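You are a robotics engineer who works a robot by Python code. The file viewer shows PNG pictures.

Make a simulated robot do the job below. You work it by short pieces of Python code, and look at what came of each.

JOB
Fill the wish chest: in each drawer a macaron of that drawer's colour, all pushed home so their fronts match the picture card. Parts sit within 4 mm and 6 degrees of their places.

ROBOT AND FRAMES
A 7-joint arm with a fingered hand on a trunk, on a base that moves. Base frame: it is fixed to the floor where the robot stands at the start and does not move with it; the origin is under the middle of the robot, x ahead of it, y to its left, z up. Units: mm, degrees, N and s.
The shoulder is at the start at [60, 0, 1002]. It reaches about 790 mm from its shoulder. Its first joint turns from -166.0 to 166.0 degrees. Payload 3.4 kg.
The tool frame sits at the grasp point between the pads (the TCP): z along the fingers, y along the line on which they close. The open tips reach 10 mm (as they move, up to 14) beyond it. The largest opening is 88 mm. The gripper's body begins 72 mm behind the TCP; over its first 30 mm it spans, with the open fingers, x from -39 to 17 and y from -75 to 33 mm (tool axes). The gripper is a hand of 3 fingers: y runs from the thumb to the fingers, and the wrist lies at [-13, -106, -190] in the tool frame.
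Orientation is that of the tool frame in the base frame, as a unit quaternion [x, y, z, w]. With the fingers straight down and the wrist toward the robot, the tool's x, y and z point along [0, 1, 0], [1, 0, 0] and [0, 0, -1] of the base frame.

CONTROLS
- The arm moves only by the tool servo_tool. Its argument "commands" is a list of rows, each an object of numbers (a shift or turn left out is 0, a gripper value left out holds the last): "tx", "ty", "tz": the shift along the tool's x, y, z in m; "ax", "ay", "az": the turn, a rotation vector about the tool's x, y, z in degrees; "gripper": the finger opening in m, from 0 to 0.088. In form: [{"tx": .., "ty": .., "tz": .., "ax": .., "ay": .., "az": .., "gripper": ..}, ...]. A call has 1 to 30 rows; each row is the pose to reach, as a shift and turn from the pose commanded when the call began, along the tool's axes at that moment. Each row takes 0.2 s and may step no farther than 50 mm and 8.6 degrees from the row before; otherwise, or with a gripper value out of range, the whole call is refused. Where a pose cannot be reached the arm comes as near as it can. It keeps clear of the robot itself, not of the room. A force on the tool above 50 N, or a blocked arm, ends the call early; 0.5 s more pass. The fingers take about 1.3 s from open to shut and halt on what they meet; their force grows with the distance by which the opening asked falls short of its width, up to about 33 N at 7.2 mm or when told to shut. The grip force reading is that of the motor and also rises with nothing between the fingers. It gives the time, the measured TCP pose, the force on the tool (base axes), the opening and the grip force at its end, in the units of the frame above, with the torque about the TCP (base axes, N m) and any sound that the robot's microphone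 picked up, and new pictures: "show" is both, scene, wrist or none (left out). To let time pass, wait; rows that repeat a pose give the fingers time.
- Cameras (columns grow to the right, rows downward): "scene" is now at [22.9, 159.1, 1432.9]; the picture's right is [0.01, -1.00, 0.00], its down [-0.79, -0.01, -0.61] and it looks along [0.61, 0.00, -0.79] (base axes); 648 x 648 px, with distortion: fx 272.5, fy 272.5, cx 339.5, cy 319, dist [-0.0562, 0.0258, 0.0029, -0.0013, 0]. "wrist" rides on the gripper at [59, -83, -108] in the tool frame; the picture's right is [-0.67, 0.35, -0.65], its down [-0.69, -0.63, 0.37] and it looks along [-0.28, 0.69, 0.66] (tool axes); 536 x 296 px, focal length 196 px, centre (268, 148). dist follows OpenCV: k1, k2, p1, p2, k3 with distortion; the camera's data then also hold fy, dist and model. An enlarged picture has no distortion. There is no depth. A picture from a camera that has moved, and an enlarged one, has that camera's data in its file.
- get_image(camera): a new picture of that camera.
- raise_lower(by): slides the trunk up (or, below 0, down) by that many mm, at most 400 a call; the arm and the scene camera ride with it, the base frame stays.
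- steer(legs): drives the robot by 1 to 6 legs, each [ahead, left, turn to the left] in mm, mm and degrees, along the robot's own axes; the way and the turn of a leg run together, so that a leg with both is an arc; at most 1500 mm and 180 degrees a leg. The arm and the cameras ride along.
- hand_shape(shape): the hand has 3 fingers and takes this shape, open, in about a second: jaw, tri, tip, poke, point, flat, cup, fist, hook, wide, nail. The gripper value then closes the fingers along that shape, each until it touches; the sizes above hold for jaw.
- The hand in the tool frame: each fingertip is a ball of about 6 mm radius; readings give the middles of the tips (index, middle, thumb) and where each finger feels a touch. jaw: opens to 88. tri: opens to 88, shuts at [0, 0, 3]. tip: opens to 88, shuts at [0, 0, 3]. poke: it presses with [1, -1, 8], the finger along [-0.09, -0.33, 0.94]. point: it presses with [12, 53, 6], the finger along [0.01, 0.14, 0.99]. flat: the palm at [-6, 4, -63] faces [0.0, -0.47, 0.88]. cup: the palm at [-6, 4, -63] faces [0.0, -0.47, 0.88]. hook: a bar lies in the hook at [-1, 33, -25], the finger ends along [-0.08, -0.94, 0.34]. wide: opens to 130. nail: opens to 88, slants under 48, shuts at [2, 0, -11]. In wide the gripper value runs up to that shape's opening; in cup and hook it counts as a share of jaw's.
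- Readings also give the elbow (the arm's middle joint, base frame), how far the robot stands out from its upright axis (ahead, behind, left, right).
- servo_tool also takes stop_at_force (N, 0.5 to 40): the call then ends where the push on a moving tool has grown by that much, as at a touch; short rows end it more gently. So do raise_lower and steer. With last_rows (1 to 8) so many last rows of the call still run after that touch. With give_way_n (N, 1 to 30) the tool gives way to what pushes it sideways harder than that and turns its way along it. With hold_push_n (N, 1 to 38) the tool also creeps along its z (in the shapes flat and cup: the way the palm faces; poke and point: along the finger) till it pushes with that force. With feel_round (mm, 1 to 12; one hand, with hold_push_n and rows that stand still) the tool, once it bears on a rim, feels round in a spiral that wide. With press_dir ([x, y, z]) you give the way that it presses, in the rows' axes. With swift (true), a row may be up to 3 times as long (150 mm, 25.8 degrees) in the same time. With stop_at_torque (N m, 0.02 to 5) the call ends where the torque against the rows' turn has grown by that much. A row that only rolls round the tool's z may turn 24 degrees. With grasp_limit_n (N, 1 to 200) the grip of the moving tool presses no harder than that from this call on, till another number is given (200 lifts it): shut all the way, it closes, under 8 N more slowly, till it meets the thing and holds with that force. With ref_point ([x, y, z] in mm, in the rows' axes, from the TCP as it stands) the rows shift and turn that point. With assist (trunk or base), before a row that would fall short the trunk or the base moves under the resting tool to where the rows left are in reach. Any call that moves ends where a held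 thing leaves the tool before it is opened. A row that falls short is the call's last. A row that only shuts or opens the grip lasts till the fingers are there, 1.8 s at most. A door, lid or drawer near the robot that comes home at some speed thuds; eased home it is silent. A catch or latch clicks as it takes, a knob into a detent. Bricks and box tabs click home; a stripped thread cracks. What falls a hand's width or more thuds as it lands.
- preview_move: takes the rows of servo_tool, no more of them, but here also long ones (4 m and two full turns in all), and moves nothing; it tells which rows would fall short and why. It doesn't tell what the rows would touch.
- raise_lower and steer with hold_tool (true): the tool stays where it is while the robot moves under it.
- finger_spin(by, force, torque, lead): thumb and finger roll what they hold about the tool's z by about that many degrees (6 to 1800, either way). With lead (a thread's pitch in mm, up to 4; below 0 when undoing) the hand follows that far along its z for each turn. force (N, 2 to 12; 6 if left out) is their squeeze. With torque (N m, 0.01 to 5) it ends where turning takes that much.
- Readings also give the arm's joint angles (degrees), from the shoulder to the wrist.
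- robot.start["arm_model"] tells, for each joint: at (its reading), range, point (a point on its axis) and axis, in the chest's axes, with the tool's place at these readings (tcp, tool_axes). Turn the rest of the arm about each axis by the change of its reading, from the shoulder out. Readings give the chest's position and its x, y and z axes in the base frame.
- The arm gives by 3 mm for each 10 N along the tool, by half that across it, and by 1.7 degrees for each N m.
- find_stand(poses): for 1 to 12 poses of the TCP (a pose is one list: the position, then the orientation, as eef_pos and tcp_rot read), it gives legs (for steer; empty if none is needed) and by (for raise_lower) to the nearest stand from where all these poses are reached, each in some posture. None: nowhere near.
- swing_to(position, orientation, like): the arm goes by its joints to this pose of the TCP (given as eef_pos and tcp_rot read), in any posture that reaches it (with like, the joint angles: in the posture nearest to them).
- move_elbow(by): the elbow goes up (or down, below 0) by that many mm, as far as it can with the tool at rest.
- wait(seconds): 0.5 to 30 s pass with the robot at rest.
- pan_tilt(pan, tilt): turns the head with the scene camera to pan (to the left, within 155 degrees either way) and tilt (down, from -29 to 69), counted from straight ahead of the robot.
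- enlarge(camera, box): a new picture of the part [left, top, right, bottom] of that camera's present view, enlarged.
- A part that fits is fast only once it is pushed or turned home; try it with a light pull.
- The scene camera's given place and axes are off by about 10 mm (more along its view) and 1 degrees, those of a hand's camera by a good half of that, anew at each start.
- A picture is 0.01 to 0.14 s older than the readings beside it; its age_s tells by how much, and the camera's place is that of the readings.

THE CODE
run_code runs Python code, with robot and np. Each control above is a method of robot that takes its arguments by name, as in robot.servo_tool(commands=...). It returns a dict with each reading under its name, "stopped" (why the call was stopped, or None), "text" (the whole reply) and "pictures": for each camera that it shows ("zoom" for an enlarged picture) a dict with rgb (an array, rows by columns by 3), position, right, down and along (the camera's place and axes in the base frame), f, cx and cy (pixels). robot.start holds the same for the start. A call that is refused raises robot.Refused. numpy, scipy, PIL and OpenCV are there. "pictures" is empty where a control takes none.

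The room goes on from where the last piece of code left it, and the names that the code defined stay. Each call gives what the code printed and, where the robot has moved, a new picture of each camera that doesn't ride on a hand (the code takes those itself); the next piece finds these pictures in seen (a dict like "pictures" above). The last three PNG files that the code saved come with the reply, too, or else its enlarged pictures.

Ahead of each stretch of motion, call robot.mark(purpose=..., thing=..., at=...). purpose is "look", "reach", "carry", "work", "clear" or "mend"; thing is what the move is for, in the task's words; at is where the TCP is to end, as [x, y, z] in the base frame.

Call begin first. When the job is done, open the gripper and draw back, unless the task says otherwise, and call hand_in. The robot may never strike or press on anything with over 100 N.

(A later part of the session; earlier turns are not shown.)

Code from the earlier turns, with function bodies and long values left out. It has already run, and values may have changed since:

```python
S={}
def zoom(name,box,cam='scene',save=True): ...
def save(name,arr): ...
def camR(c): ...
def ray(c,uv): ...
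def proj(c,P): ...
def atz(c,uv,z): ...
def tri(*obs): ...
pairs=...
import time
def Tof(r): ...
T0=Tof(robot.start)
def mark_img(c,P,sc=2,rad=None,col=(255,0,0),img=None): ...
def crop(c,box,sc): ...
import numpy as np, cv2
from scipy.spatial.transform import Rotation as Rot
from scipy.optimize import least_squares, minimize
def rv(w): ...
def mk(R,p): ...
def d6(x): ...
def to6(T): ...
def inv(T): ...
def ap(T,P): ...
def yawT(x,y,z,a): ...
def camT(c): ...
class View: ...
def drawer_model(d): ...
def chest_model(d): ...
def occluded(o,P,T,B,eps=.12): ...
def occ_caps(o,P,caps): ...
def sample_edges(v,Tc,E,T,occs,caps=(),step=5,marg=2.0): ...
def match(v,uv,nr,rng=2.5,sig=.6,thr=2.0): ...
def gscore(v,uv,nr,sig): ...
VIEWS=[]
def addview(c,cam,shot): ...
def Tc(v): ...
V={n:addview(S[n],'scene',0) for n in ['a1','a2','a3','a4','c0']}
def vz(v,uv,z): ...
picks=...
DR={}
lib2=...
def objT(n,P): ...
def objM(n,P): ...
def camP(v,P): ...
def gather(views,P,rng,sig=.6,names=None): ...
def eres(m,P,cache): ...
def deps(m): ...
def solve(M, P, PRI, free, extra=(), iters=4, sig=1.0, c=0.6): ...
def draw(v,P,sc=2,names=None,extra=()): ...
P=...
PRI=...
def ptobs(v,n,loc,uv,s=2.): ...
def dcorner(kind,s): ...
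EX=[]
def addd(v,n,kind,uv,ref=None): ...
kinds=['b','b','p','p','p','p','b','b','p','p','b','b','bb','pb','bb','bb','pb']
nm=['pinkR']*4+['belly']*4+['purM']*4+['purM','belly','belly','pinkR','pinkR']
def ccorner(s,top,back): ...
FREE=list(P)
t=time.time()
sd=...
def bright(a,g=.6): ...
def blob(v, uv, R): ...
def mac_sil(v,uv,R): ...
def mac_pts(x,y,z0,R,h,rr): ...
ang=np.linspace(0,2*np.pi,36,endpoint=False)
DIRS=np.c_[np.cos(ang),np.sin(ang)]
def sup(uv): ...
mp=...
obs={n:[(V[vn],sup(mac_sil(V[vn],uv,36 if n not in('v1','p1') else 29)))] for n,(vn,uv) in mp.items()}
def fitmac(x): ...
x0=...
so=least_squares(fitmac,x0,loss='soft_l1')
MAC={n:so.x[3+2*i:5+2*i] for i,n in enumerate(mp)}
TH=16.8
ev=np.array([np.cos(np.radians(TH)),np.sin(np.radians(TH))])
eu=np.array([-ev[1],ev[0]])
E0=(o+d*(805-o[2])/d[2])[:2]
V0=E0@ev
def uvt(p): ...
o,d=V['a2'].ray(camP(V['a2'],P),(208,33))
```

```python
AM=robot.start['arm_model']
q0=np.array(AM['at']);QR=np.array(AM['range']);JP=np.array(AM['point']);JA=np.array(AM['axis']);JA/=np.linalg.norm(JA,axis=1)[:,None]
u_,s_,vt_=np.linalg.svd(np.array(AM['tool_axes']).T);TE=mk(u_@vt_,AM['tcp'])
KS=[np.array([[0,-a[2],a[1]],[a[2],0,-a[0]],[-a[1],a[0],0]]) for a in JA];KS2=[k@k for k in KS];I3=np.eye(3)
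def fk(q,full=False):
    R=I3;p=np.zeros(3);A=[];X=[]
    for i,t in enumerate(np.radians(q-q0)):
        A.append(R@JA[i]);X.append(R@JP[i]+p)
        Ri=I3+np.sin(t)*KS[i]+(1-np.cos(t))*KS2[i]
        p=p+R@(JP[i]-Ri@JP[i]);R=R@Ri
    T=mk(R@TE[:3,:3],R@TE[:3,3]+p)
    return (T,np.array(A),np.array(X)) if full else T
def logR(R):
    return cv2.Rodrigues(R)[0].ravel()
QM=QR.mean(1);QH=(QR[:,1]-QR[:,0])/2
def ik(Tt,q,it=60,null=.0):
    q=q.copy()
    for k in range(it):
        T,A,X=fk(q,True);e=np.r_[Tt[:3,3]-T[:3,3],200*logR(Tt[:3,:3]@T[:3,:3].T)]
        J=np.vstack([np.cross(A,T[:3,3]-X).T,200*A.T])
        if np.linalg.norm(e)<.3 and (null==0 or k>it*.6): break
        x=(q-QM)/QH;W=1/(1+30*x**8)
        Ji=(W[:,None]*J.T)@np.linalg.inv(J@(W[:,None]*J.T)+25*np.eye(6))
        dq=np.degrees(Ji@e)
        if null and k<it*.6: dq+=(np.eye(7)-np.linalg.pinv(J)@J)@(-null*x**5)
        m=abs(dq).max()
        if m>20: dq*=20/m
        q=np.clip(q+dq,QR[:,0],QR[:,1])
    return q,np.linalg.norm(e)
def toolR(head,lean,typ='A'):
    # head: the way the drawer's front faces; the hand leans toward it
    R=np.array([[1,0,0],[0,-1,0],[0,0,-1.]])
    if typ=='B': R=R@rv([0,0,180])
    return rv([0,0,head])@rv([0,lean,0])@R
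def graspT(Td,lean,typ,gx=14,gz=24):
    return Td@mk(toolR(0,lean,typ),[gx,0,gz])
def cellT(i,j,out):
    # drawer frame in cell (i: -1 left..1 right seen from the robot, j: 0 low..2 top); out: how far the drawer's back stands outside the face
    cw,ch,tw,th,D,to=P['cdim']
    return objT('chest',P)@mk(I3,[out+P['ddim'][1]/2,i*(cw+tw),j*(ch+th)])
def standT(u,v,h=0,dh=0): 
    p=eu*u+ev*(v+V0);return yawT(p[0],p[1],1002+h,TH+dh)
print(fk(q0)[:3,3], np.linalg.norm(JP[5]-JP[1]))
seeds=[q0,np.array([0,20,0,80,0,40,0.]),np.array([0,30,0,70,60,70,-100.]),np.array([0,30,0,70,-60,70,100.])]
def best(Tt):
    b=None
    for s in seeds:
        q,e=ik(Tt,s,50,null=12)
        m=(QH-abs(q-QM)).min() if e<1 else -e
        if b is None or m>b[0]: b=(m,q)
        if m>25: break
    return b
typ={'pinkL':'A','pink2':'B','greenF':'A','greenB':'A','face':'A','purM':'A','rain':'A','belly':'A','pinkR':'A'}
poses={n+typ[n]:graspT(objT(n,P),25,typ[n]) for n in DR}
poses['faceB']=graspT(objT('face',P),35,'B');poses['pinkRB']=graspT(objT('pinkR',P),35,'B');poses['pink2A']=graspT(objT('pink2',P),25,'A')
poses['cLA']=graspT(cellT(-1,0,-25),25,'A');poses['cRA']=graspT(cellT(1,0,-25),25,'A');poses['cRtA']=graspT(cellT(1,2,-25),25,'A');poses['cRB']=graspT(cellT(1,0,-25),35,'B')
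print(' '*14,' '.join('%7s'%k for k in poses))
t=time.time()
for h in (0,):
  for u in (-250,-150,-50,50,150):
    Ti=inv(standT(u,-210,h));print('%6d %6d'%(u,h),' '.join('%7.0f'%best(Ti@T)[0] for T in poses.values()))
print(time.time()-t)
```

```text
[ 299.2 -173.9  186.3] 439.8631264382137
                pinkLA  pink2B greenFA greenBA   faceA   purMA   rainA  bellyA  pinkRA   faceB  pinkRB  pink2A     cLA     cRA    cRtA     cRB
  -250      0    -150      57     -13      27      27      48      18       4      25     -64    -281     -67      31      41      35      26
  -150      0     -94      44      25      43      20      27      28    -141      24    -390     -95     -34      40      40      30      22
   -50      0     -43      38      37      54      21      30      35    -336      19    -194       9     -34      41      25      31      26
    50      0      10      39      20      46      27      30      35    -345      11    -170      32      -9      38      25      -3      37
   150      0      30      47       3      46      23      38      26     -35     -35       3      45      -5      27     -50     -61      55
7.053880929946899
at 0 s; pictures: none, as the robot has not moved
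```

```python
rng_=np.random.default_rng(0)
def best(Tt,N=10):
    b=None;w=ap(Tt,[-13,-106,-190])-JP[1];az=-np.degrees(np.arctan2(w[1],w[0]))
    if np.linalg.norm(w)>620: return (-99,None)
    for k in range(N):
        s=np.array([az+rng_.uniform(-40,40),rng_.uniform(-20,40),rng_.uniform(-50,50),rng_.uniform(40,120),rng_.uniform(-120,120),rng_.uniform(-90,90),rng_.uniform(-140,140)])
        q,e=ik(Tt,s,50,null=12)
        T,A,X=fk(q,True)
        m=(QH-abs(q-QM)).min() if e<1 else -min(e,99)
        if e<1 and X[3][2]<30: m=min(m,0)
        if b is None or m>b[0]: b=(m,q)
        if m>20: break
    return b
print(' '*18,' '.join('%7s'%k for k in poses))
t=time.time()
for h,v in ((0,-210),(90,-210),(0,-270),(90,-270)):
  for u in (-80,-20,40,100):
    Ti=inv(standT(u,v,h));print('%5d %5d %5d '%(u,v,h),' '.join('%7.0f'%best(Ti@T)[0] for T in poses.values()))
print(time.time()-t)
def row(Tfrom,Tto,g=None):
    x=to6(inv(Tfrom)@Tto);r=dict(tx=x[0]/1000,ty=x[1]/1000,tz=x[2]/1000,ax=x[3],ay=x[4],az=x[5])
    if g is not None: r['gripper']=float(np.clip(g/1000,0,.088))
    return {k:float(v) for k,v in r.items()}
r=robot.preview_move(commands=[row(T0,poses['rainA']@d6([0,0,-60,0,0,0])),row(T0,poses['purMA'])]);print(r['text'],r.keys())
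```

```text
pinkLA  pink2B greenFA greenBA   faceA   purMA   rainA  bellyA  pinkRA   faceB  pinkRB  pink2A     cLA     cRA    cRtA     cRB
  -80  -210     0      -99      39      21      45      20      31      24     -99      23     -99       3     -25      46      42      23      24
  -20  -210     0      -28      37      36      40      22      29      20     -99      17     -99      15     -32      42      27      31      29
   40  -210     0       -1      38      22      47      23      30      45     -99      11     -99      29     -11      39      28      13      27
  100  -210     0       23      42      11      45      28      34      33     -99       4     -59      45      -4      36     -20     -32      45
  -80  -210    90      -99      42      33      54      22      33      41     -99      24     -99       8     -16      41      32      25      26
  -20  -210    90      -31      40      38      42      25      32      50     -99      22     -99      20      -9      46      41      41      21
   40  -210    90       -5      42      25      49      30      33      34     -99      23     -85      33       0      42      24      25      37
  100  -210    90       28      45      14      48      26      36      34     -75      12      -4      49       0      34     -19     -20      47
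  -80  -270     0      -99      56      34      35      35      47      28     -95      20     -99      11     -99      30      24      23      40
  -20  -270     0      -99      55      45      33      29      45      42     -99      13     -99      22     -99      40      33      12      23
   40  -270     0      -99      51      27      31      21      46      39     -83       5     -72      35     -99      24     -18     -30      51
  100  -270     0      -19      51      21      52      18      50      34     -19     -40       1      51     -41      31     -99     -99      61
  -80  -270    90      -99      60      40      39      30      49      48     -54      24     -74      15     -99      39      39      33      41
  -20  -270    90      -99      58      33      43      25      48      51     -74      22     -58      27     -99      45      26      33      34
   40  -270    90      -99      59      34      50      28      49      43     -44      10     -10      40     -99      37     -17     -18      52
  100  -270    90      -24      49      24      56      24      52       0       1     -10       7      46     -99      30     -99     -99      62
36.14494824409485
every row is in reach
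fingertips at the last pose, as now bent (base frame): [[637.0, 12.0, 829.0], [631.0, 1.0, 834.0], [549.0, 58.0, 832.0]] dict_keys(['stopped', 'text', 'every row is in reach', 'fingertips at the last pose, as now bent (base frame)', 'pictures'])
at 0 s; pictures: scene
```

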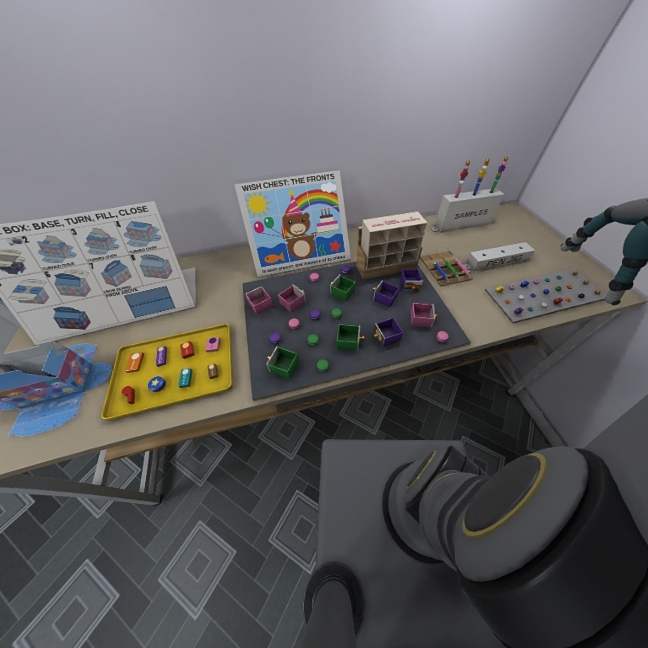

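```python
for a in (2,20,40,147):
    q=q0.copy();q[3]=a;T,A,X=fk(q,True);print(a,np.linalg.norm(ap(T,[-13,-106,-190])-JP[1]),np.linalg.norm(X[5]-JP[1]))
def downT(x,y,z,wh): return mk(toolR(wh-90,0,'A'),[x,y,z])   # wh: heading of the wrist seen from the TCP
print(downT(0,0,0,180))
jobs=[('p3','pinkR'),('g3','greenF'),('v3','belly'),('g2','face'),('p2','pinkL'),('p1','pink2'),('v2','purM'),('g1','greenB'),('v1','rain')]
Ti=inv(yawT(0,0,1002,0))
for m,d in jobs:
    x=P['d_'+d];s=''
    for wh in sorted([(x[2]+a)%360 for a in (42.4,-42.4,137.6,222.4)]):
        if wh<70 or wh>300: continue
        Ta=downT(*MAC[m],822,wh);Tb=downT(x[0],x[1],828,wh)
        s+=' | %.0f: %.0f %.0f (%.0f %.0f)'%(wh,best(Ti@Ta)[0],best(Ti@Tb)[0],np.linalg.norm(ap(Ti@Ta,[-13,-106,-190])-JP[1]),np.linalg.norm(ap(Ti@Tb,[-13,-106,-190])-JP[1]))
    print(m,d,s)
```

```text
2 572.221720937827 572.0498996871574
20 574.4299957429519 574.2435345496885
40 560.4311050097592 560.2328922178507
147 233.14306956107455 232.9586914622616
[[ 0.  1.  0.  0.]
 [ 1. -0.  0.  0.]
 [ 0.  0. -1.  0.]
 [ 0.  0.  0.  1.]]
p3 pinkR  | 126: 17 26 (308 372) | 222: 32 40 (366 404)
g3 greenF  | 113: 34 29 (374 454) | 209: 2 18 (243 309) | 293: 29 40 (357 398)
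v3 belly  | 71: -10 45 (586 429) | 155: 49 13 (452 290) | 251: 44 33 (413 369)
g2 face  | 127: 33 31 (422 363) | 222: 22 16 (329 302)
p2 pinkL  | 80: -2 -99 (578 710) | 175: 47 37 (421 552) | 260: 55 32 (448 567)
p1 pink2  | 94: -99 -99 (680 630) | 179: 46 62 (550 491) | 274: -99 40 (640 558)
v2 purM  | 102: 34 38 (531 504) | 198: 41 23 (399 428) | 282: 49 28 (502 565)
g1 greenB  | 102: 28 24 (501 572) | 197: 35 38 (379 462) | 282: 43 -5 (494 582)
v1 rain  | 141: -9 58 (587 499) | 226: -3 45 (580 544)
at 0 s; pictures: none, as the robot has not moved
```

```python
def score(Ti,T):
    d=np.linalg.norm(ap(Ti@T,[-13,-106,-190])-JP[1])
    if d<245 or d>572: return -99
    return best(Ti@T,8)[0]
poses2={k:poses[k] for k in ['pink2B','greenFA','faceA','pinkRA','pinkRB','cRtA','cRB']}
poses2['bellyB35']=graspT(objT('belly',P),35,'B');poses2['bellyB25']=graspT(objT('belly',P),25,'B')
poses2['pinkLA15']=graspT(objT('pinkL',P),15,'A')
print(' '*18,' '.join('%8s'%k for k in poses2),' macs')
t=time.time()
for h,v in ((0,-230),(60,-230),(0,-280),(60,-280)):
  for u in (-100,-50,0,50):
    Ti=inv(standT(u,v,h));s=''
    for m,d in jobs[:4]:
        x=P['d_'+d];b=(-99,0)
        for wh in sorted([(x[2]+a)%360 for a in (42.4,-42.4,137.6,222.4)]):
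            if wh<100 or wh>300: continue
            b=max(b,(min(score(Ti,downT(*MAC[m],822,wh)),score(Ti,downT(x[0],x[1],828,wh))),wh))
        s+=' %s %.0f@%.0f'%(m,*b)
    print('%5d %5d %5d '%(u,v,h),' '.join('%8.0f'%score(Ti,T) for T in poses2.values()),s)
print(time.time()-t)
```

```text
pink2B  greenFA    faceA   pinkRA   pinkRB     cRtA      cRB bellyB35 bellyB25 pinkLA15  macs
 -100  -230     0        45       24       24       24      -99       38       28       25       21      -99  p3 -99@222 g3 23@113 v3 -99@251 g2 16@127
  -50  -230     0        43       39       26       21       11       25       22       30       26      -99  p3 9@222 g3 18@113 v3 4@251 g2 8@127
    0  -230     0        43       28       24       17       22       24       36       26       20      -99  p3 20@222 g3 9@113 v3 11@251 g2 -99@222
   50  -230     0        44       23       23       10       33      -99       42       22       28       23  p3 32@222 g3 -99@293 v3 11@251 g2 -99@222
 -100  -230    60        47       43       25       21        4       27       29       22       25      -99  p3 -99@222 g3 26@113 v3 -99@251 g2 16@127
  -50  -230    60        42       47       27       20       14       32       31       32       26      -99  p3 10@222 g3 19@113 v3 5@251 g2 9@127
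    0  -230    60        44       27       22       21       24       21       36       30       26      -99  p3 21@222 g3 10@113 v3 12@251 g2 4@127
   50  -230    60        46       24       25       14       36      -99       42       29       26       29  p3 32@222 g3 4@293 v3 12@251 g2 -99@222
 -100  -280     0        56       23       35       18        9       29       42       22       19      -99  p3 6@222 g3 26@113 v3 9@251 g2 25@127
  -50  -280     0        59       38       27       13       18       25       22       26       21      -99  p3 15@222 g3 20@113 v3 14@251 g2 18@127
    0  -280     0        58       42       21        6       28      -99       49       20       26      -99  p3 21@222 g3 17@113 v3 20@251 g2 13@127
   50  -280     0        55       32       20        0       39      -99       47       26       24      -99  p3 37@222 g3 14@293 v3 22@251 g2 10@127
 -100  -280    60        62       27       34       24       11       34       42       27       28      -99  p3 7@222 g3 24@113 v3 9@251 g2 26@127
  -50  -280    60        57       49       26       18       20       33       20       22       29      -99  p3 16@222 g3 26@113 v3 14@251 g2 19@127
    0  -280    60        60       43       21       12       30      -99       38       26       28      -99  p3 26@222 g3 18@113 v3 21@251 g2 14@127
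   50  -280    60        54       33       26        0       41      -99       55       22       29      -99  p3 37@222 g3 15@293 v3 23@251 g2 11@127
36.8545618057251
at 0 s; pictures: none, as the robot has not moved
```

```python
from scipy.spatial.transform import Slerp
from scipy.ndimage import uniform_filter1d
ST={'r':robot.start,'shot':0,'g':87.0,'cmd':Tof(robot.start)}
LOG=[]
def upd(r):
    if 'eef_pos' in r:
        ST['r']=r;ST['shot']+=1;LOG.append({k:v for k,v in r.items() if k!='pictures'})
    return r
def now(): return Tof(ST['r'])
def brief(r=None):
    r=r or ST['r']
    print('t',r['t'],'pos',r['eef_pos'],'F',r['ft_force'],'w',r['gripper_width'],'gf',r['finger_force'],'q',r['joint angles'],'stop',r['stopped'])
    known=('t:','eef_pos','tcp_rot','ft_force','wrist_torque','gripper_width','finger_force','shape','joint angles','elbow','trunk travel','robot x','stands out','chest pos','chest axes','head pan','at ')
    for l in r['text'].split('\n'):
        if not l.startswith(known): print('   ',l)
def plan(T0,g0,wps,blend=1.5):
    # wps: (pose, opening or None, mm per row); gives poses and openings, one per row, with rounded corners and soft ends
    ts=[0];Ts=[T0];gs=[g0]
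    for T,g,v in wps:
        x=to6(inv(Ts[-1])@T);g=gs[-1] if g is None else g
        ts.append(ts[-1]+max(np.linalg.norm(x[:3])/v,np.linalg.norm(x[3:])/7.8,abs(g-gs[-1])/14,.05));Ts.append(T);gs.append(g)
    ts=np.array(ts);n=int(np.ceil(ts[-1]+blend));ts*=(n-blend)/ts[-1]
    K=20;t=np.clip(np.arange(-2*K,(n+2)*K+1)/K-blend/2,0,ts[-1])
    p=np.stack([np.interp(t,ts,[T[k,3] for T in Ts]) for k in range(3)],1)
    q=Slerp(ts,Rot.from_matrix([T[:3,:3] for T in Ts]))(t).as_quat()
    for i in range(1,len(q)):
        if q[i]@q[i-1]<0: q[i]*=-1
    w=int(blend*K)//2*2+1;p=uniform_filter1d(p,w,axis=0,mode='nearest');q=uniform_filter1d(q,w,axis=0,mode='nearest');g=np.interp(t,ts,gs)
    I=[(2+k)*K for k in range(1,n+1)]
    out=[(mk(Rot.from_quat(q[i]).as_matrix(),p[i]),g[i]) for i in I];out[-1]=(Ts[-1],gs[-1])
    return out
def go(wps,blend=1.5,check=True,dry=False,ref=None,**kw):
    T0=now() if ref is None else ref
    pl=plan(T0,ST['g'],wps,blend);useg=any(w[1] is not None for w in wps)
    assert len(pl)<=30,len(pl)
    rows=[row(T0,T,g if useg else None) for T,g in pl]
    if check or dry:
        pv=robot.preview_move(commands=rows)
        if dry or 'every row is in reach' not in pv['text']:
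            print(len(rows),'rows;',pv['text'])
            if dry: return pl
            raise RuntimeError('not in reach')
    r=upd(robot.servo_tool(commands=rows,**kw));ST['g']=pl[-1][1]
    ST['cmd']=ST['cmd']@inv(T0)@pl[-1][0]
    e=to6(now()@inv(pl[-1][0]));e[:3]=now()[:3,3]-pl[-1][0][:3,3]
    print(len(rows),'rows; err',e,' vs tracked',to6(inv(ST['cmd'])@now()));brief()
    return r
def grip(g,**kw):
    r=upd(robot.servo_tool(commands=[{'gripper':g/1000}],**kw));ST['g']=g;brief();return r
def up(T,dz): T=T.copy();T[2,3]+=dz;return T
def mark(p,thing,T): robot.mark(purpose=p,thing=thing,at=[round(float(x),1) for x in (T[:3,3] if np.ndim(T)==2 else T)])
mark('reach','pink macaron',[*MAC['p3'],822])
upd(robot.hand_shape(shape='tip'));brief();ST['g']=88
Tg=downT(*MAC['p3'],822,221.6)
Tm=downT(MAC['p3'][0]-20,MAC['p3'][1]-8,960,215)
go([(Tm,54,45),(up(Tg,55),50,30)])
```

```text
t 0.9 pos [297.5, -173.0, 1187.3] F [0.6, -0.1, -0.6] w 87.8 gf 0.0 q [43.2, -21.0, -7.4, 94.4, 25.4, 82.0, -48.8] stop None
    fingertips: [[1.1, 48.9, 1.5], [-7.1, -2.0, -35.2], [-0.1, -50.4, 0.7]]
11 rows; err [-1.46 -0.17  0.    0.09  0.21 -0.17]  vs tracked [ 0.69 -1.34  0.1   0.09  0.21  0.17]
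t 3.5 pos [437.7, -118.7, 877.0] F [0.1, 0.1, 0.1] w 52.0 gf 0.0 q [29.3, 16.7, -3.9, 113.6, 49.9, 51.0, -107.3] stop None
    fingertips: [[0.1, 31.4, 4.1], [-6.5, -2.7, -39.0], [0.3, -31.0, 3.4]]
    joints allow a turn about the tool's z of: [50.0, -150.0]
at 4 s; pictures: scene
```

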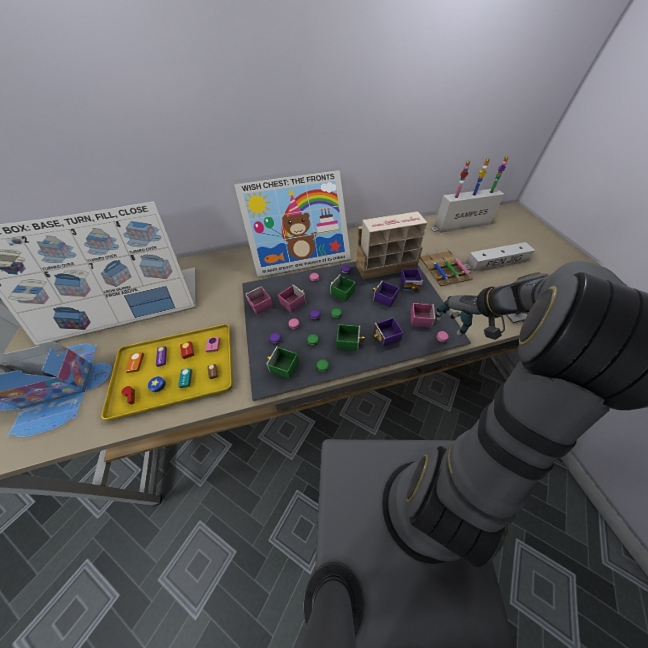

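```python
NOM={}
def rawpic(cam):
    c=robot.get_image(camera=cam)['pictures'][cam];NOM[cam]=(ST['shot'],c);return c
def handcaps(r=None):
    r=r or ST['r'];T=Tof(r);ti,tm,tt=[np.array(x,float) for x in r['fingertips']]
    C=[(ti,ti+[3,4,-35],10),(ti+[3,4,-35],np.array([8,22,-80.]),11),(tt,tt+[0,-3,-35],11),(tt+[0,-3,-35],np.array([0,-35,-80.]),16),
       (np.array([-5,15,-85.]),np.array([-10,-50,-110.]),28),(np.array([-10,-50,-110.]),np.array([-13,-106,-190.]),48),(np.array([59,-83,-112.]),np.array([20,-70,-125.]),0)]
    if tm[2]>-20: C+=[(tm,tm+[-3,4,-35],10),(tm+[-3,4,-35],np.array([-12,22,-80.]),11)]
    else: C+=[(tm,np.array([-12,25,-45.]),11),(np.array([-12,25,-45.]),np.array([-12,22,-80.]),11)]
    return [(ap(T,a),ap(T,b),rr) for a,b,rr in C if rr>0]
def snap(cam,pts,pad=8,minw=None,keep=True):
    if cam not in NOM or NOM[cam][0]!=ST['shot']: rawpic(cam)
    c=NOM[cam][1];Tn=camT(c);Tt=Tn@d6(P['cal_'+cam]);pts=np.atleast_2d(pts)
    q=ap(inv(Tt),pts)
    if q[:,2].min()<10: return None
    uv=proj(c,ap(Tn,q));H,W=c['rgb'].shape[:2]
    lo=np.clip(uv.min(0)-pad,0,[W,H]);hi=np.clip(uv.max(0)+pad,0,[W,H])
    if (hi-lo).min()<6: return None
    w=min(W,max(hi[0]-lo[0],(hi[1]-lo[1])*W/H,minw or W/6));h=w*H/W;m=(lo+hi)/2
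    l=np.clip(m[0]-w/2,0,W-w);t=np.clip(m[1]-h/2,0,H-h)
    z=robot.enlarge(camera=cam,box=[int(l),int(t),int(min(W,np.ceil(l+w))),int(min(H,np.ceil(t+h)))])['pictures']['zoom']
    v=View(z,cam,ST['shot']);v.caps=handcaps();v.T=now();v.r=LOG[-1] if LOG else None;v.objs=['chest']+list(ONMAT)
    if cam=='wrist': v.caps=[k for k in v.caps if k[2]<40]
    if keep:
        VIEWS.append(v);k=('shot',cam,ST['shot'])
        if k not in P: P[k]=np.zeros(6);PRI[k]=(np.zeros(6),[.3,.3,.3,.08,.08,.08])
    return v
ONMAT=list(DR)
def corners(n,T=None):
    T=objT(n,P) if T is None else T
    b=([-30,0],[-88,88],[0,137]) if n=='chest' else ([-28,38],[-27,27],[0,41])
    return ap(T,[[x,y,z] for x in b[0] for y in b[1] for z in b[2]])
w=rawpic('wrist');save('v1',cv2.resize(w['rgb'],None,fx=2,fy=2,interpolation=cv2.INTER_CUBIC))
vh=snap('scene',ap(now(),[[0,0,10],[0,50,0],[59,-83,-108],[0,-50,0],[0,30,-80],[80,-100,-108]]),keep=False)
save('v2',cv2.resize(vh.rgb,None,fx=2,fy=2,interpolation=cv2.INTER_CUBIC))
new=[snap('wrist',corners(n),pad=3) for n in ['pinkR','belly','purM','rain','chest','face','greenB','pink2']]
print([v is not None for v in new]);new=[v for v in new if v]
save('v3',np.vstack([np.hstack([draw(v,P,1) for v in new[i:i+2]]) for i in range(0,min(6,len(new)//2*2),2)]))
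```

```text
[True, True, True, True, True, True, True, False]
at 4 s; pictures: v1.png, v2.png, v3.png
```

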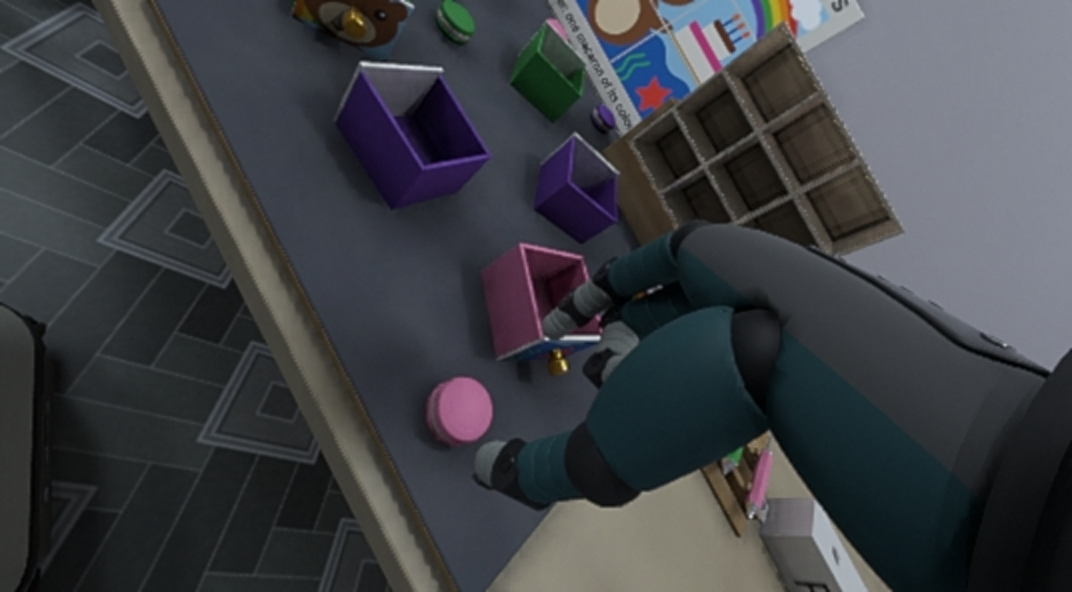

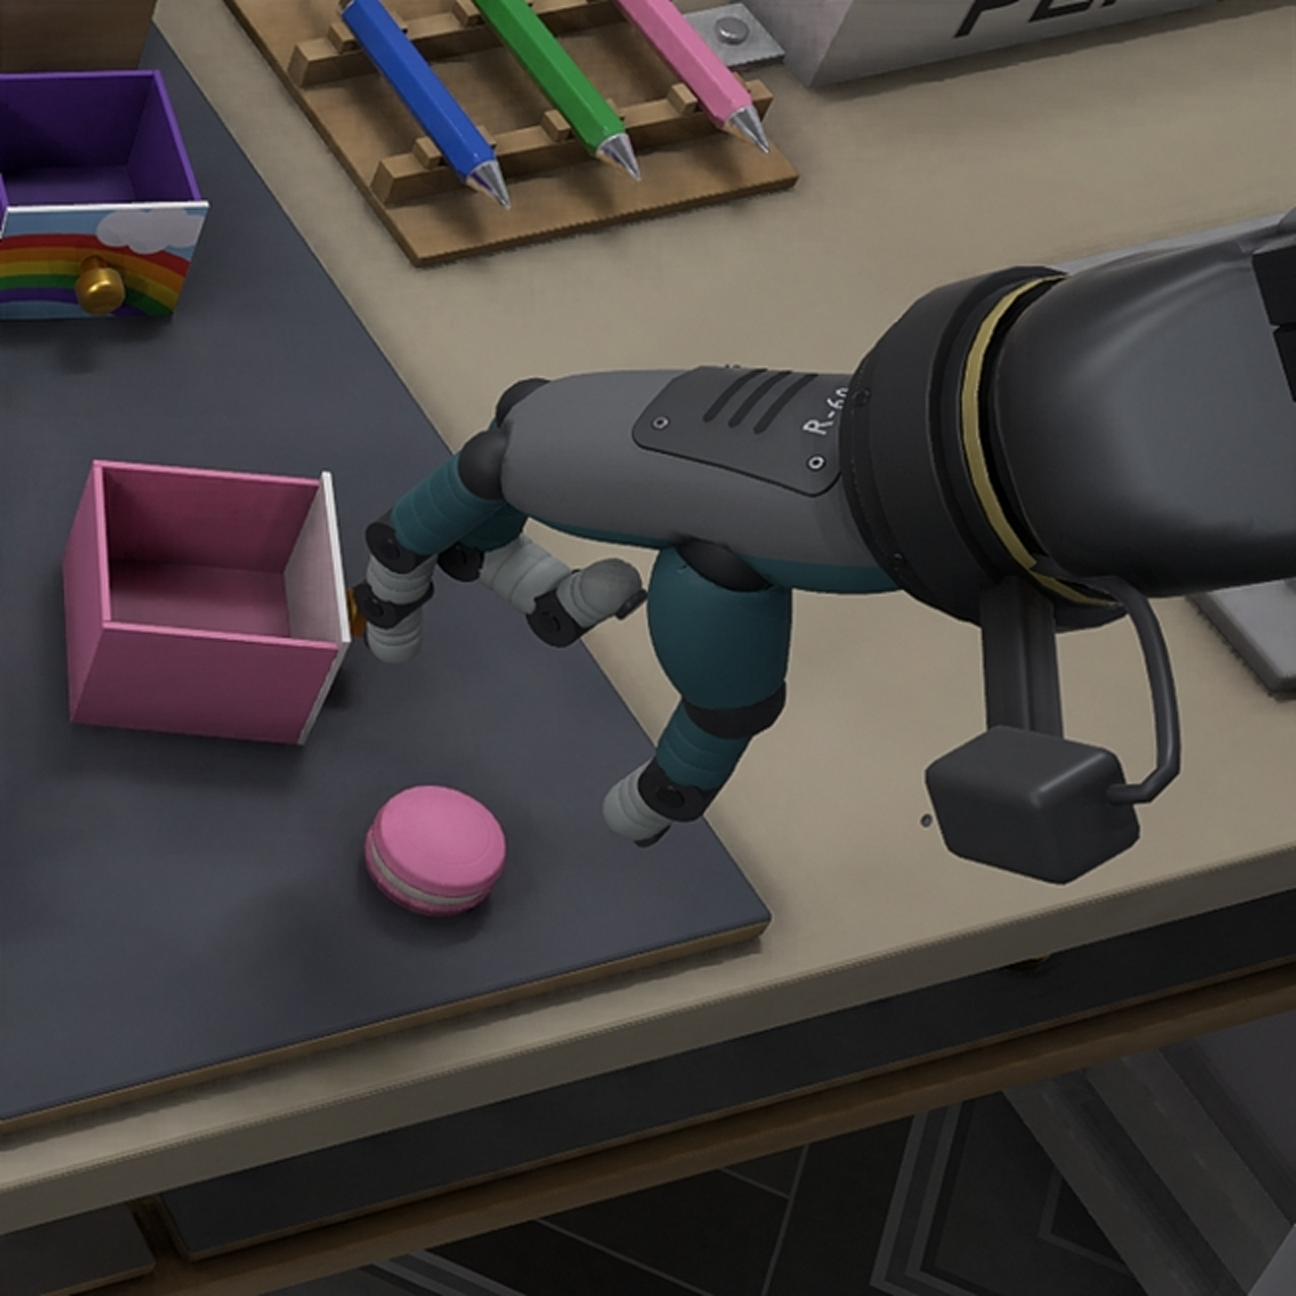

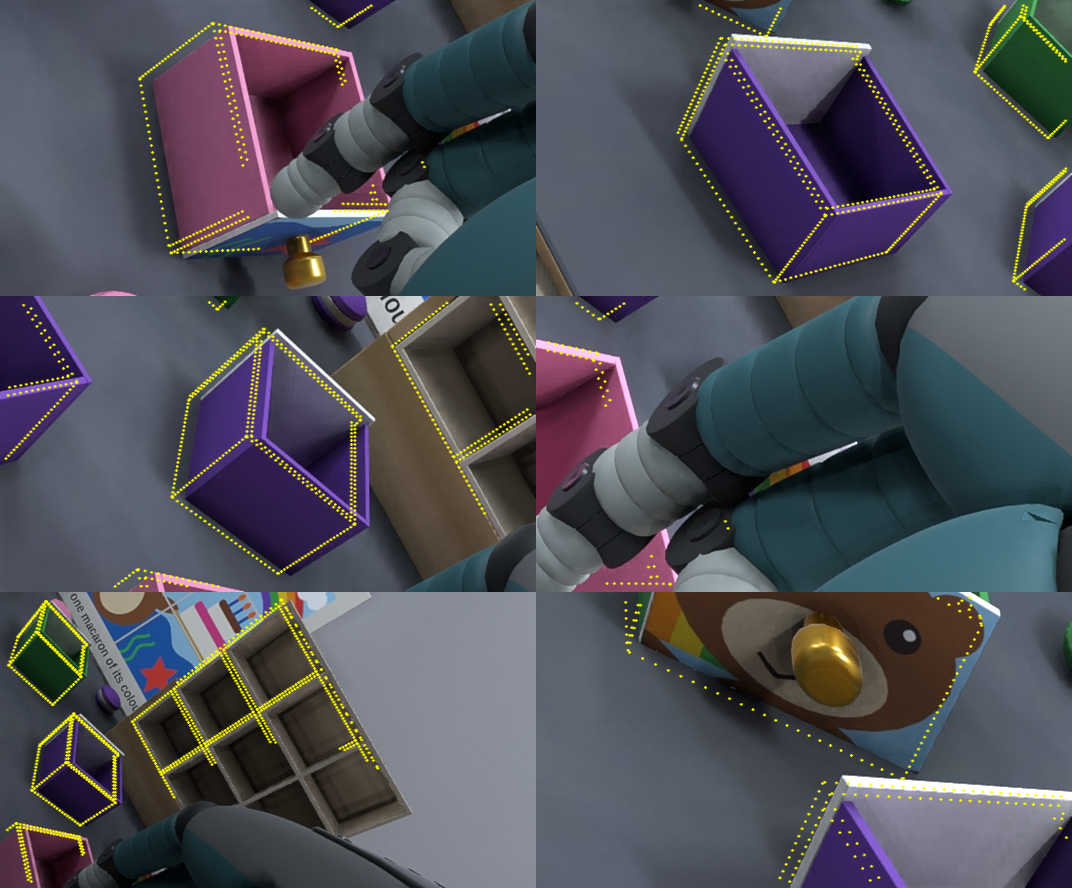

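```python
PALM=np.array([(670,235),(700,212),(770,222),(880,260),(1045,358),(1072,335),(1080,600),(890,600),(765,428),(700,468),(640,480),(600,420),(615,355),(675,308),(675,280)],np.float32)/2
_se=sample_edges
def sample_edges(v,Tc_,E,T,occs,caps=(),step=5,marg=2.0):
    ei,ss,uv,nr=_se(v,Tc_,E,T,occs,caps,step,marg)
    if v.cam=='wrist' and len(ei):
        raw=(uv-[v.cx,v.cy])/v.f*196+[267.5,147.5]
        ok=np.array([cv2.pointPolygonTest(PALM,(float(a),float(b)),False)<0 for a,b in raw])
        return ei[ok],ss[ok],uv[ok],nr[ok]
    return ei,ss,uv,nr
def handcaps(r=None,cam='scene'):
    r=r or ST['r'];T=Tof(r);ti,tm,tt=[np.array(x,float) for x in r['fingertips']]
    C=[(ti,ti+[3,4,-35],9),(ti+[3,4,-35],np.array([8,22,-80.]),10),(tt,tt+[0,-3,-35],10),(tt+[0,-3,-35],np.array([0,-35,-75.]),13)]
    if cam=='scene': C+=[(np.array([-5,15,-85.]),np.array([-10,-50,-110.]),26),(np.array([-10,-55,-120.]),np.array([-13,-106,-190.]),46),(np.array([62,-92,-118.]),np.array([10,-75,-135.]),20)]
    if tm[2]>-20: C+=[(tm,tm+[-3,4,-35],9),(tm+[-3,4,-35],np.array([-12,22,-80.]),10)]
    else: C+=[(tm,np.array([-9,12,-28.]),9),(np.array([-9,12,-28.]),np.array([-12,30,-45.]),10),(np.array([-12,30,-45.]),np.array([-12,22,-80.]),10)]
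    return [(ap(T,a),ap(T,b),rr) for a,b,rr in C]
_snap=snap
def snap(cam,pts,pad=8,minw=None,keep=True):
    v=_snap(cam,pts,pad,minw,keep)
    if v is not None: v.caps=handcaps(cam=cam)
    return v
for v in new: v.caps=handcaps(cam='wrist')
VIEWS.remove(new[3])
EX=[]
for k,uv in [('b',(231,27)),('b',(351,52)),('bb',(155,79)),('p',(274,215)),('pb',(186,257))]: addd(new[0],'pinkR',k,uv)
for k,uv in [('p',(733,37)),('p',(871,46)),('b',(838,210)),('b',(950,191)),('bb',(781,282)),('bb',(895,253))]: addd(new[1],'belly',k,np.array(uv)-[536,0])
for k,uv in [('p',(276,331)),('p',(375,419)),('b',(263,437)),('b',(370,524)),('bb',(184,497)),('bb',(291,574))]: addd(new[2],'purM',k,np.array(uv)-[0,296])
EX.append(ptobs(new[4],'chest',ccorner(1,1,0),np.array([412,813-592]),1));EX.append(ptobs(new[4],'chest',ccorner(-1,1,0),np.array([289,600-592]),1))
for k in [('shot','scene',0),('shot','wrist',0)]: P[k]=np.zeros(6);PRI[k]=(np.zeros(6),[.3,.3,.3,.08,.08,.08])
old=[v for v in VIEWS if v.shot==0]
M0=gather(old,P,1.5)
sd,r=solve(M0,P,PRI,list(P),EX,iters=8);print(np.std(np.concatenate([f(P) for f,_ in EX])))
for rng in (3,2,1.5):
    M=gather(VIEWS,P,rng);sd,r=solve(M,P,PRI,list(P),iters=3);print(len(r),np.median(abs(r)))
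for k in P: print(k,P[k],sd[k])
save('v3',np.vstack([np.hstack([draw(v,P,1) for v in new[i:i+2]]) for i in range(0,6,2)]))
tips=ap(now(),ST['r']['fingertips'])
def circ(v,pts,rad,sc=2,im=None,col=(255,0,0)):
    im=cv2.resize(v.rgb,None,fx=sc,fy=sc,interpolation=cv2.INTER_CUBIC) if im is None else im;T=camP(v,P)
    for p,r_ in zip(np.atleast_2d(pts),np.broadcast_to(rad,len(np.atleast_2d(pts)))):
        d=p-T[:3,3];d/=np.linalg.norm(d);a=np.cross(d,[0,0.3,1]);a/=np.linalg.norm(a);b=np.cross(d,a)
        q=(v.pr(T,p+r_*(np.outer(np.cos(ang),a)+np.outer(np.sin(ang),b)))+.5)*sc-.5
        cv2.polylines(im,[(q*16).astype(np.int32)],True,col,1,cv2.LINE_AA,4)
    return im
vt=snap('wrist',ap(now(),[[0,31,4],[0,-31,4],[0,-31,-30],[0,31,-30],[0,0,60]]),keep=False,pad=14)
save('v1',circ(vt,tips,6));save('v2',circ(vh,tips,6)[300:950,250:950])
```

```text
0.9086780507050652
7359 0.16883068743792756
7327 0.16853162509210473
7293 0.1660919963854356
cal_scene [ 9.46  1.76 13.21  0.22 -0.48 -0.38] [1.72 2.39 3.   0.08 0.21 0.27]
cal_wrist [-0.71 -6.55  1.67 -0.02  0.37  0.43] [2.43 1.56 2.66 0.22 0.13 0.22]
mat [813.96  -0.01  -0.  ] [3.69 0.02 0.02]
ddim [52.32 53.67 37.13  1.97 52.12  2.06  0.04 40.1 ] [0.09 0.1  0.07 0.02 0.1  0.03 0.07 0.08]
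cdim [54.24 41.7   2.6   2.9  60.61  2.53] [0.12 0.09 0.08 0.06 0.21 0.08]
chest [690.47  -3.79 856.88 196.77   0.03  -0.05] [1.16 2.39 3.68 0.33 0.03 0.04]
d_pinkL [552.58 391.77  37.19] [2.24 1.72 0.35]
d_pink2 [560.89 298.44 -43.31] [1.78 1.72 0.35]
d_greenF [351.21 292.    70.84] [1.65 0.86 0.34]
d_greenB [605.87 149.47  59.18] [1.21 1.93 0.34]
d_face [428.64 135.87 -95.34] [1.01 1.06 0.33]
d_purM [584.31  21.32  60.01] [1.   1.82 0.33]
d_rain [ 647.96  -60.68 -176.9 ] [1.21 2.17 0.34]
d_belly [447.16  28.62 112.91] [0.85 1.15 0.33]
d_pinkR [506.47 -70.43 -96.06] [1.1  1.45 0.33]
('shot', 'wrist', 2) [-0.06 -0.02  0.01  0.05  0.05 -0.05] [0.3  0.3  0.3  0.06 0.06 0.06]
('shot', 'scene', 0) [ 0.02  0.    0.01  0.   -0.01 -0.  ] [0.3  0.3  0.3  0.08 0.08 0.08]
('shot', 'wrist', 0) [ 0.06 -0.03 -0.01 -0.05 -0.03  0.07] [0.3  0.3  0.3  0.06 0.06 0.06]
at 4 s; pictures: v3.png, v1.png, v2.png
```

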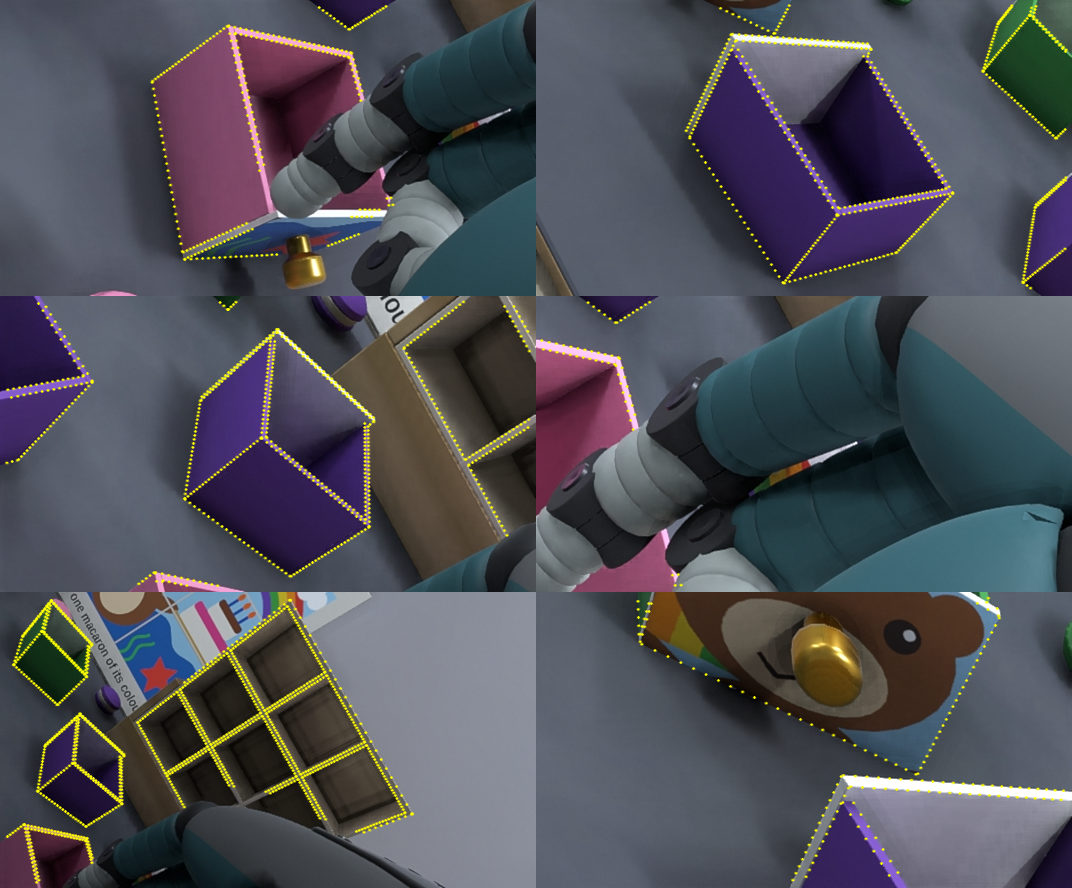

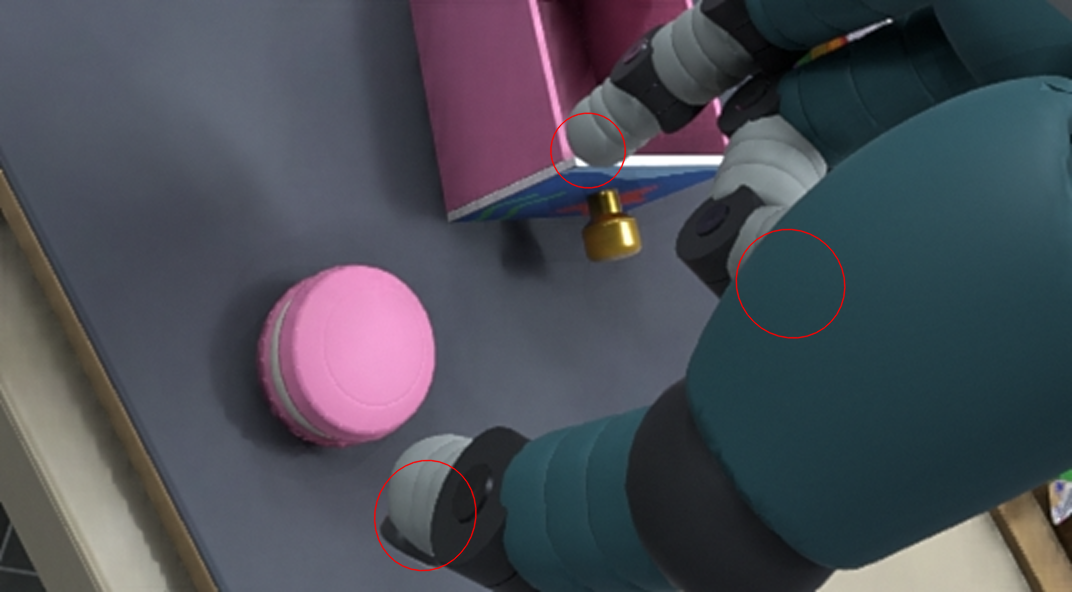

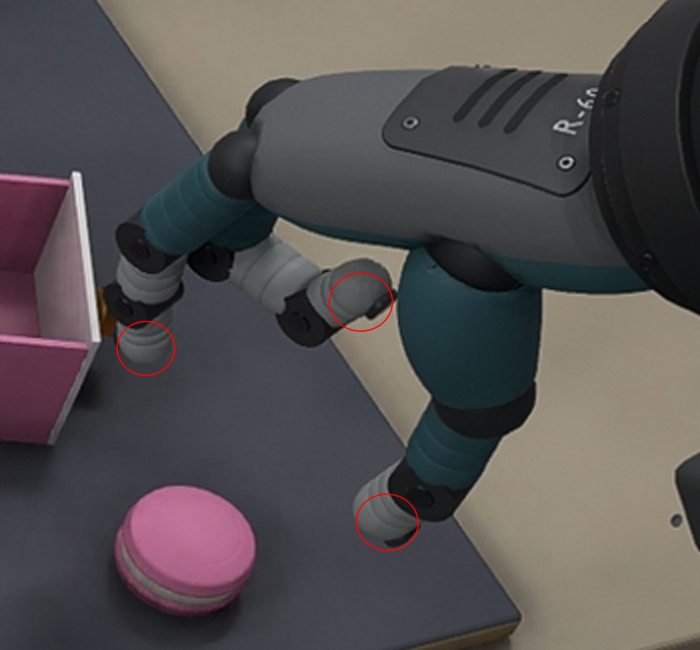

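```python
vi=snap('wrist',tips[0],keep=False);vth=snap('wrist',tips[2],keep=False)
def ctr(v,p,R=40,sc=6):
    uv=v.pr(camP(v,P),p)[0].round().astype(int);im=circ(v,p,6,sc)
    im=np.pad(im,((R*sc,R*sc),(R*sc,R*sc),(0,0)));sub=im[uv[1]*sc:(uv[1]+2*R)*sc,uv[0]*sc:(uv[0]+2*R)*sc].copy()
    print('origin',uv-R,'scale',sc);return sub
save('v1',np.hstack([ctr(vi,tips[0],100,3),ctr(vth,tips[2],100,3)]))
save('v2',np.hstack([ctr(vh,tips[k],35,6) for k in range(3)]))
```

```text
origin [166  49] scale 3
origin [166  50] scale 3
origin [162 289] scale 6
origin [270 266] scale 6
origin [283 376] scale 6
at 4 s; pictures: v1.png, v2.png
```

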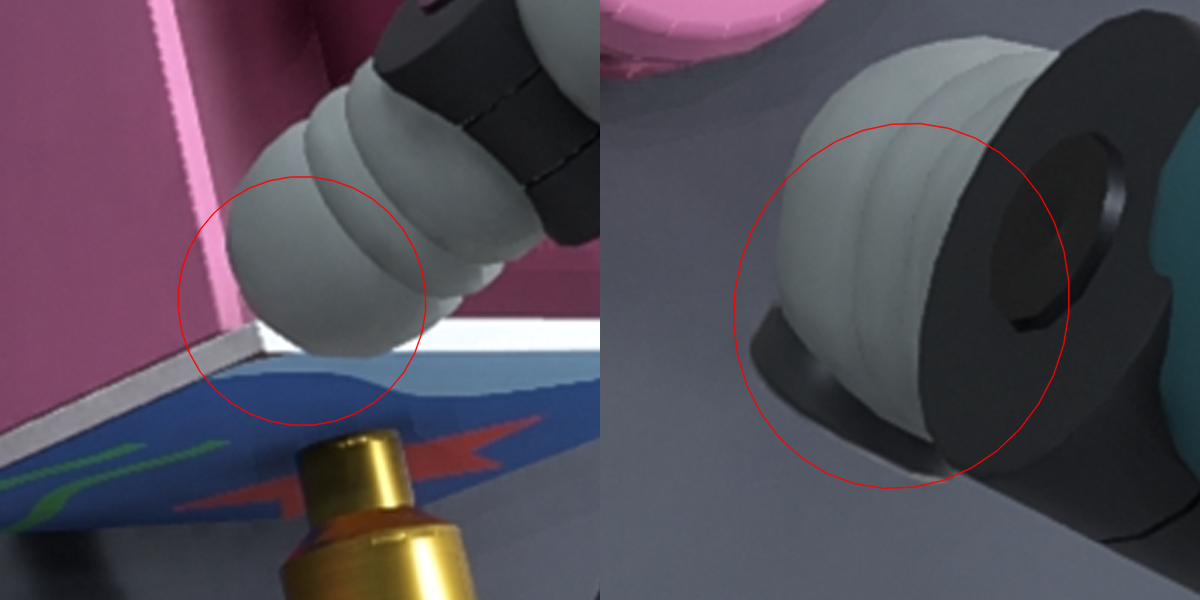

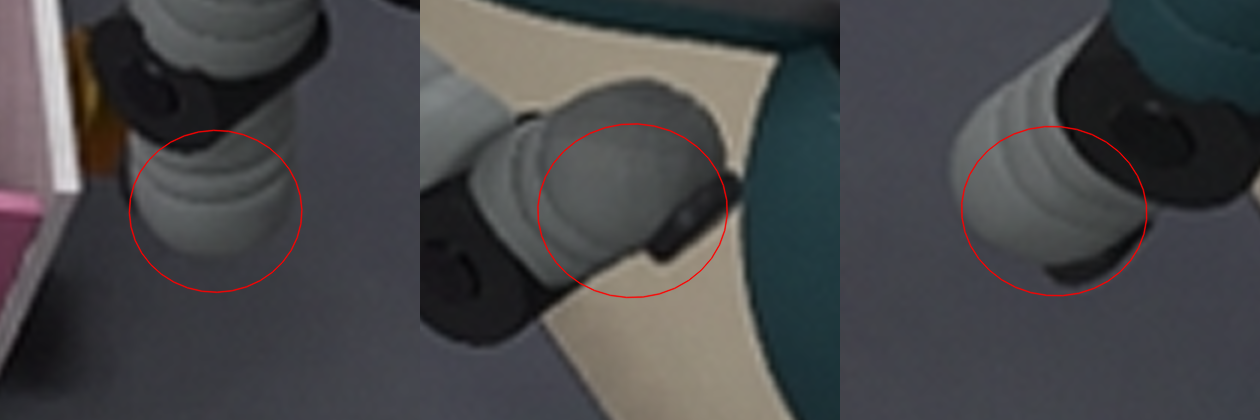

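```python
TIPOBS=[]
def tipobs(v,p,uv,smm=.6):
    d=np.linalg.norm(p-v.Tn[:3,3]);s=smm/d*v.f;uv=np.array(uv,float)
    TIPOBS.append((lambda Q:(v.pr(camP(v,Q) if v.cam=='scene' else v.Tn@d6(Q['cal_wrist']),p)[0]-uv)/s,{'cal_'+v.cam,('shot',v.cam,v.shot)}))
f_=lambda o,uv,sc:np.array(o)+(np.array(uv)+.5)/sc-.5
tipobs(vi,tips[0],f_((166,49),(350,236),3));tipobs(vth,tips[2],f_((166,50),(352,227),3))
tipobs(vh,tips[0],f_((162,289),(214,175),6),.8);tipobs(vh,tips[1],f_((270,266),(212,167),6),.8);tipobs(vh,tips[2],f_((283,376),(205,178),6),.8)
def refit(rngs=(2,1.5),show=True):
    for rng in rngs:
        M=gather(VIEWS,P,rng);sd,r=solve(M,P,PRI,list(P),TIPOBS,iters=3)
    print(len(r),np.median(abs(r)),'tips',np.concatenate([f(P) for f,_ in TIPOBS]))
    for k in P:
        if show and not isinstance(k,tuple): print(k,P[k],sd[k])
    print('shots',np.array([P[k] for k in P if isinstance(k,tuple)]).std(0))
refit()
def macfit():
    x0=np.r_[15,17.5,3.5,np.concatenate([MAC[n] for n in mp])]
    so=least_squares(fitmac,x0,loss='soft_l1');print(so.x[:3],np.std(so.fun))
    for i,n in enumerate(mp): MAC[n]=so.x[3+2*i:5+2*i]
    return so.x[:3]
MD=macfit();print(MAC)
def macdraw(v,n,im=None,sc=2,T=None):
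    im=cv2.resize(v.rgb,None,fx=sc,fy=sc,interpolation=cv2.INTER_CUBIC) if im is None else im
    pts=mac_pts(*MAC[n],P['mat'][0],*MD) if T is None else ap(T,mac_pts(0,0,0,*MD))
    h=cv2.convexHull((((v.pr(camP(v,P),pts)+.5)*sc-.5)*16).astype(np.int32));cv2.polylines(im,[h],True,(255,255,0),1,cv2.LINE_AA,4);return im
save('v1',macdraw(vt,'p3',circ(vt,tips,6)))
```

```text
7291 0.1646441405018706 tips [-0.41  0.26  0.55  0.67 -0.46  0.08 -0.37  0.4   0.63 -0.44]
cal_scene [ 9.09  3.61 15.4   0.22 -0.36 -0.21] [1.44 1.   1.11 0.06 0.12 0.18]
cal_wrist [-2.93 -4.16  3.05 -0.17  0.47  0.58] [0.41 0.65 1.13 0.14 0.09 0.15]
mat [810.44  -0.01  -0.  ] [1.19 0.02 0.02]
ddim [52.38 53.73 37.17  1.97 52.18  2.06  0.05 40.15] [0.09 0.09 0.07 0.02 0.09 0.03 0.07 0.08]
cdim [54.24 41.74  2.68  2.93 60.63  2.56] [0.11 0.09 0.09 0.06 0.2  0.08]
chest [690.57  -6.19 853.39 196.55   0.02  -0.05] [1.01 1.16 1.15 0.21 0.03 0.04]
d_pinkL [554.04 390.32  36.96] [1.67 1.06 0.24]
d_pink2 [562.   296.85 -43.53] [1.39 0.97 0.24]
d_greenF [352.04 291.22  70.62] [1.31 0.66 0.22]
d_greenB [606.46 147.54  58.95] [1.06 0.97 0.22]
d_face [428.95 134.6  -95.57] [0.91 0.53 0.21]
d_purM [584.37  19.32  59.78] [0.89 0.83 0.22]
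d_rain [ 647.78  -63.03 -177.12] [0.99 1.   0.23]
d_belly [447.08  27.17 112.69] [0.76 0.48 0.21]
d_pinkR [506.08 -72.24 -96.28] [0.84 0.58 0.22]
shots [0.18 0.05 0.04 0.04 0.02 0.06]
[14.77 17.4   3.52] 0.39343552453846237
{'p1': array([663.56, 238.77]), 'p2': array([478.65, 282.04]), 'p3': array([ 440.27, -118.83]), 'v1': array([700.59, 139.25]), 'v2': array([511.51, 226.56]), 'v3': array([429.93, 326.47]), 'g1': array([516.5 , 165.68]), 'g2': array([425.95, 225.67]), 'g3': array([350.57, 196.47])}
at 4 s; pictures: v1.png
```

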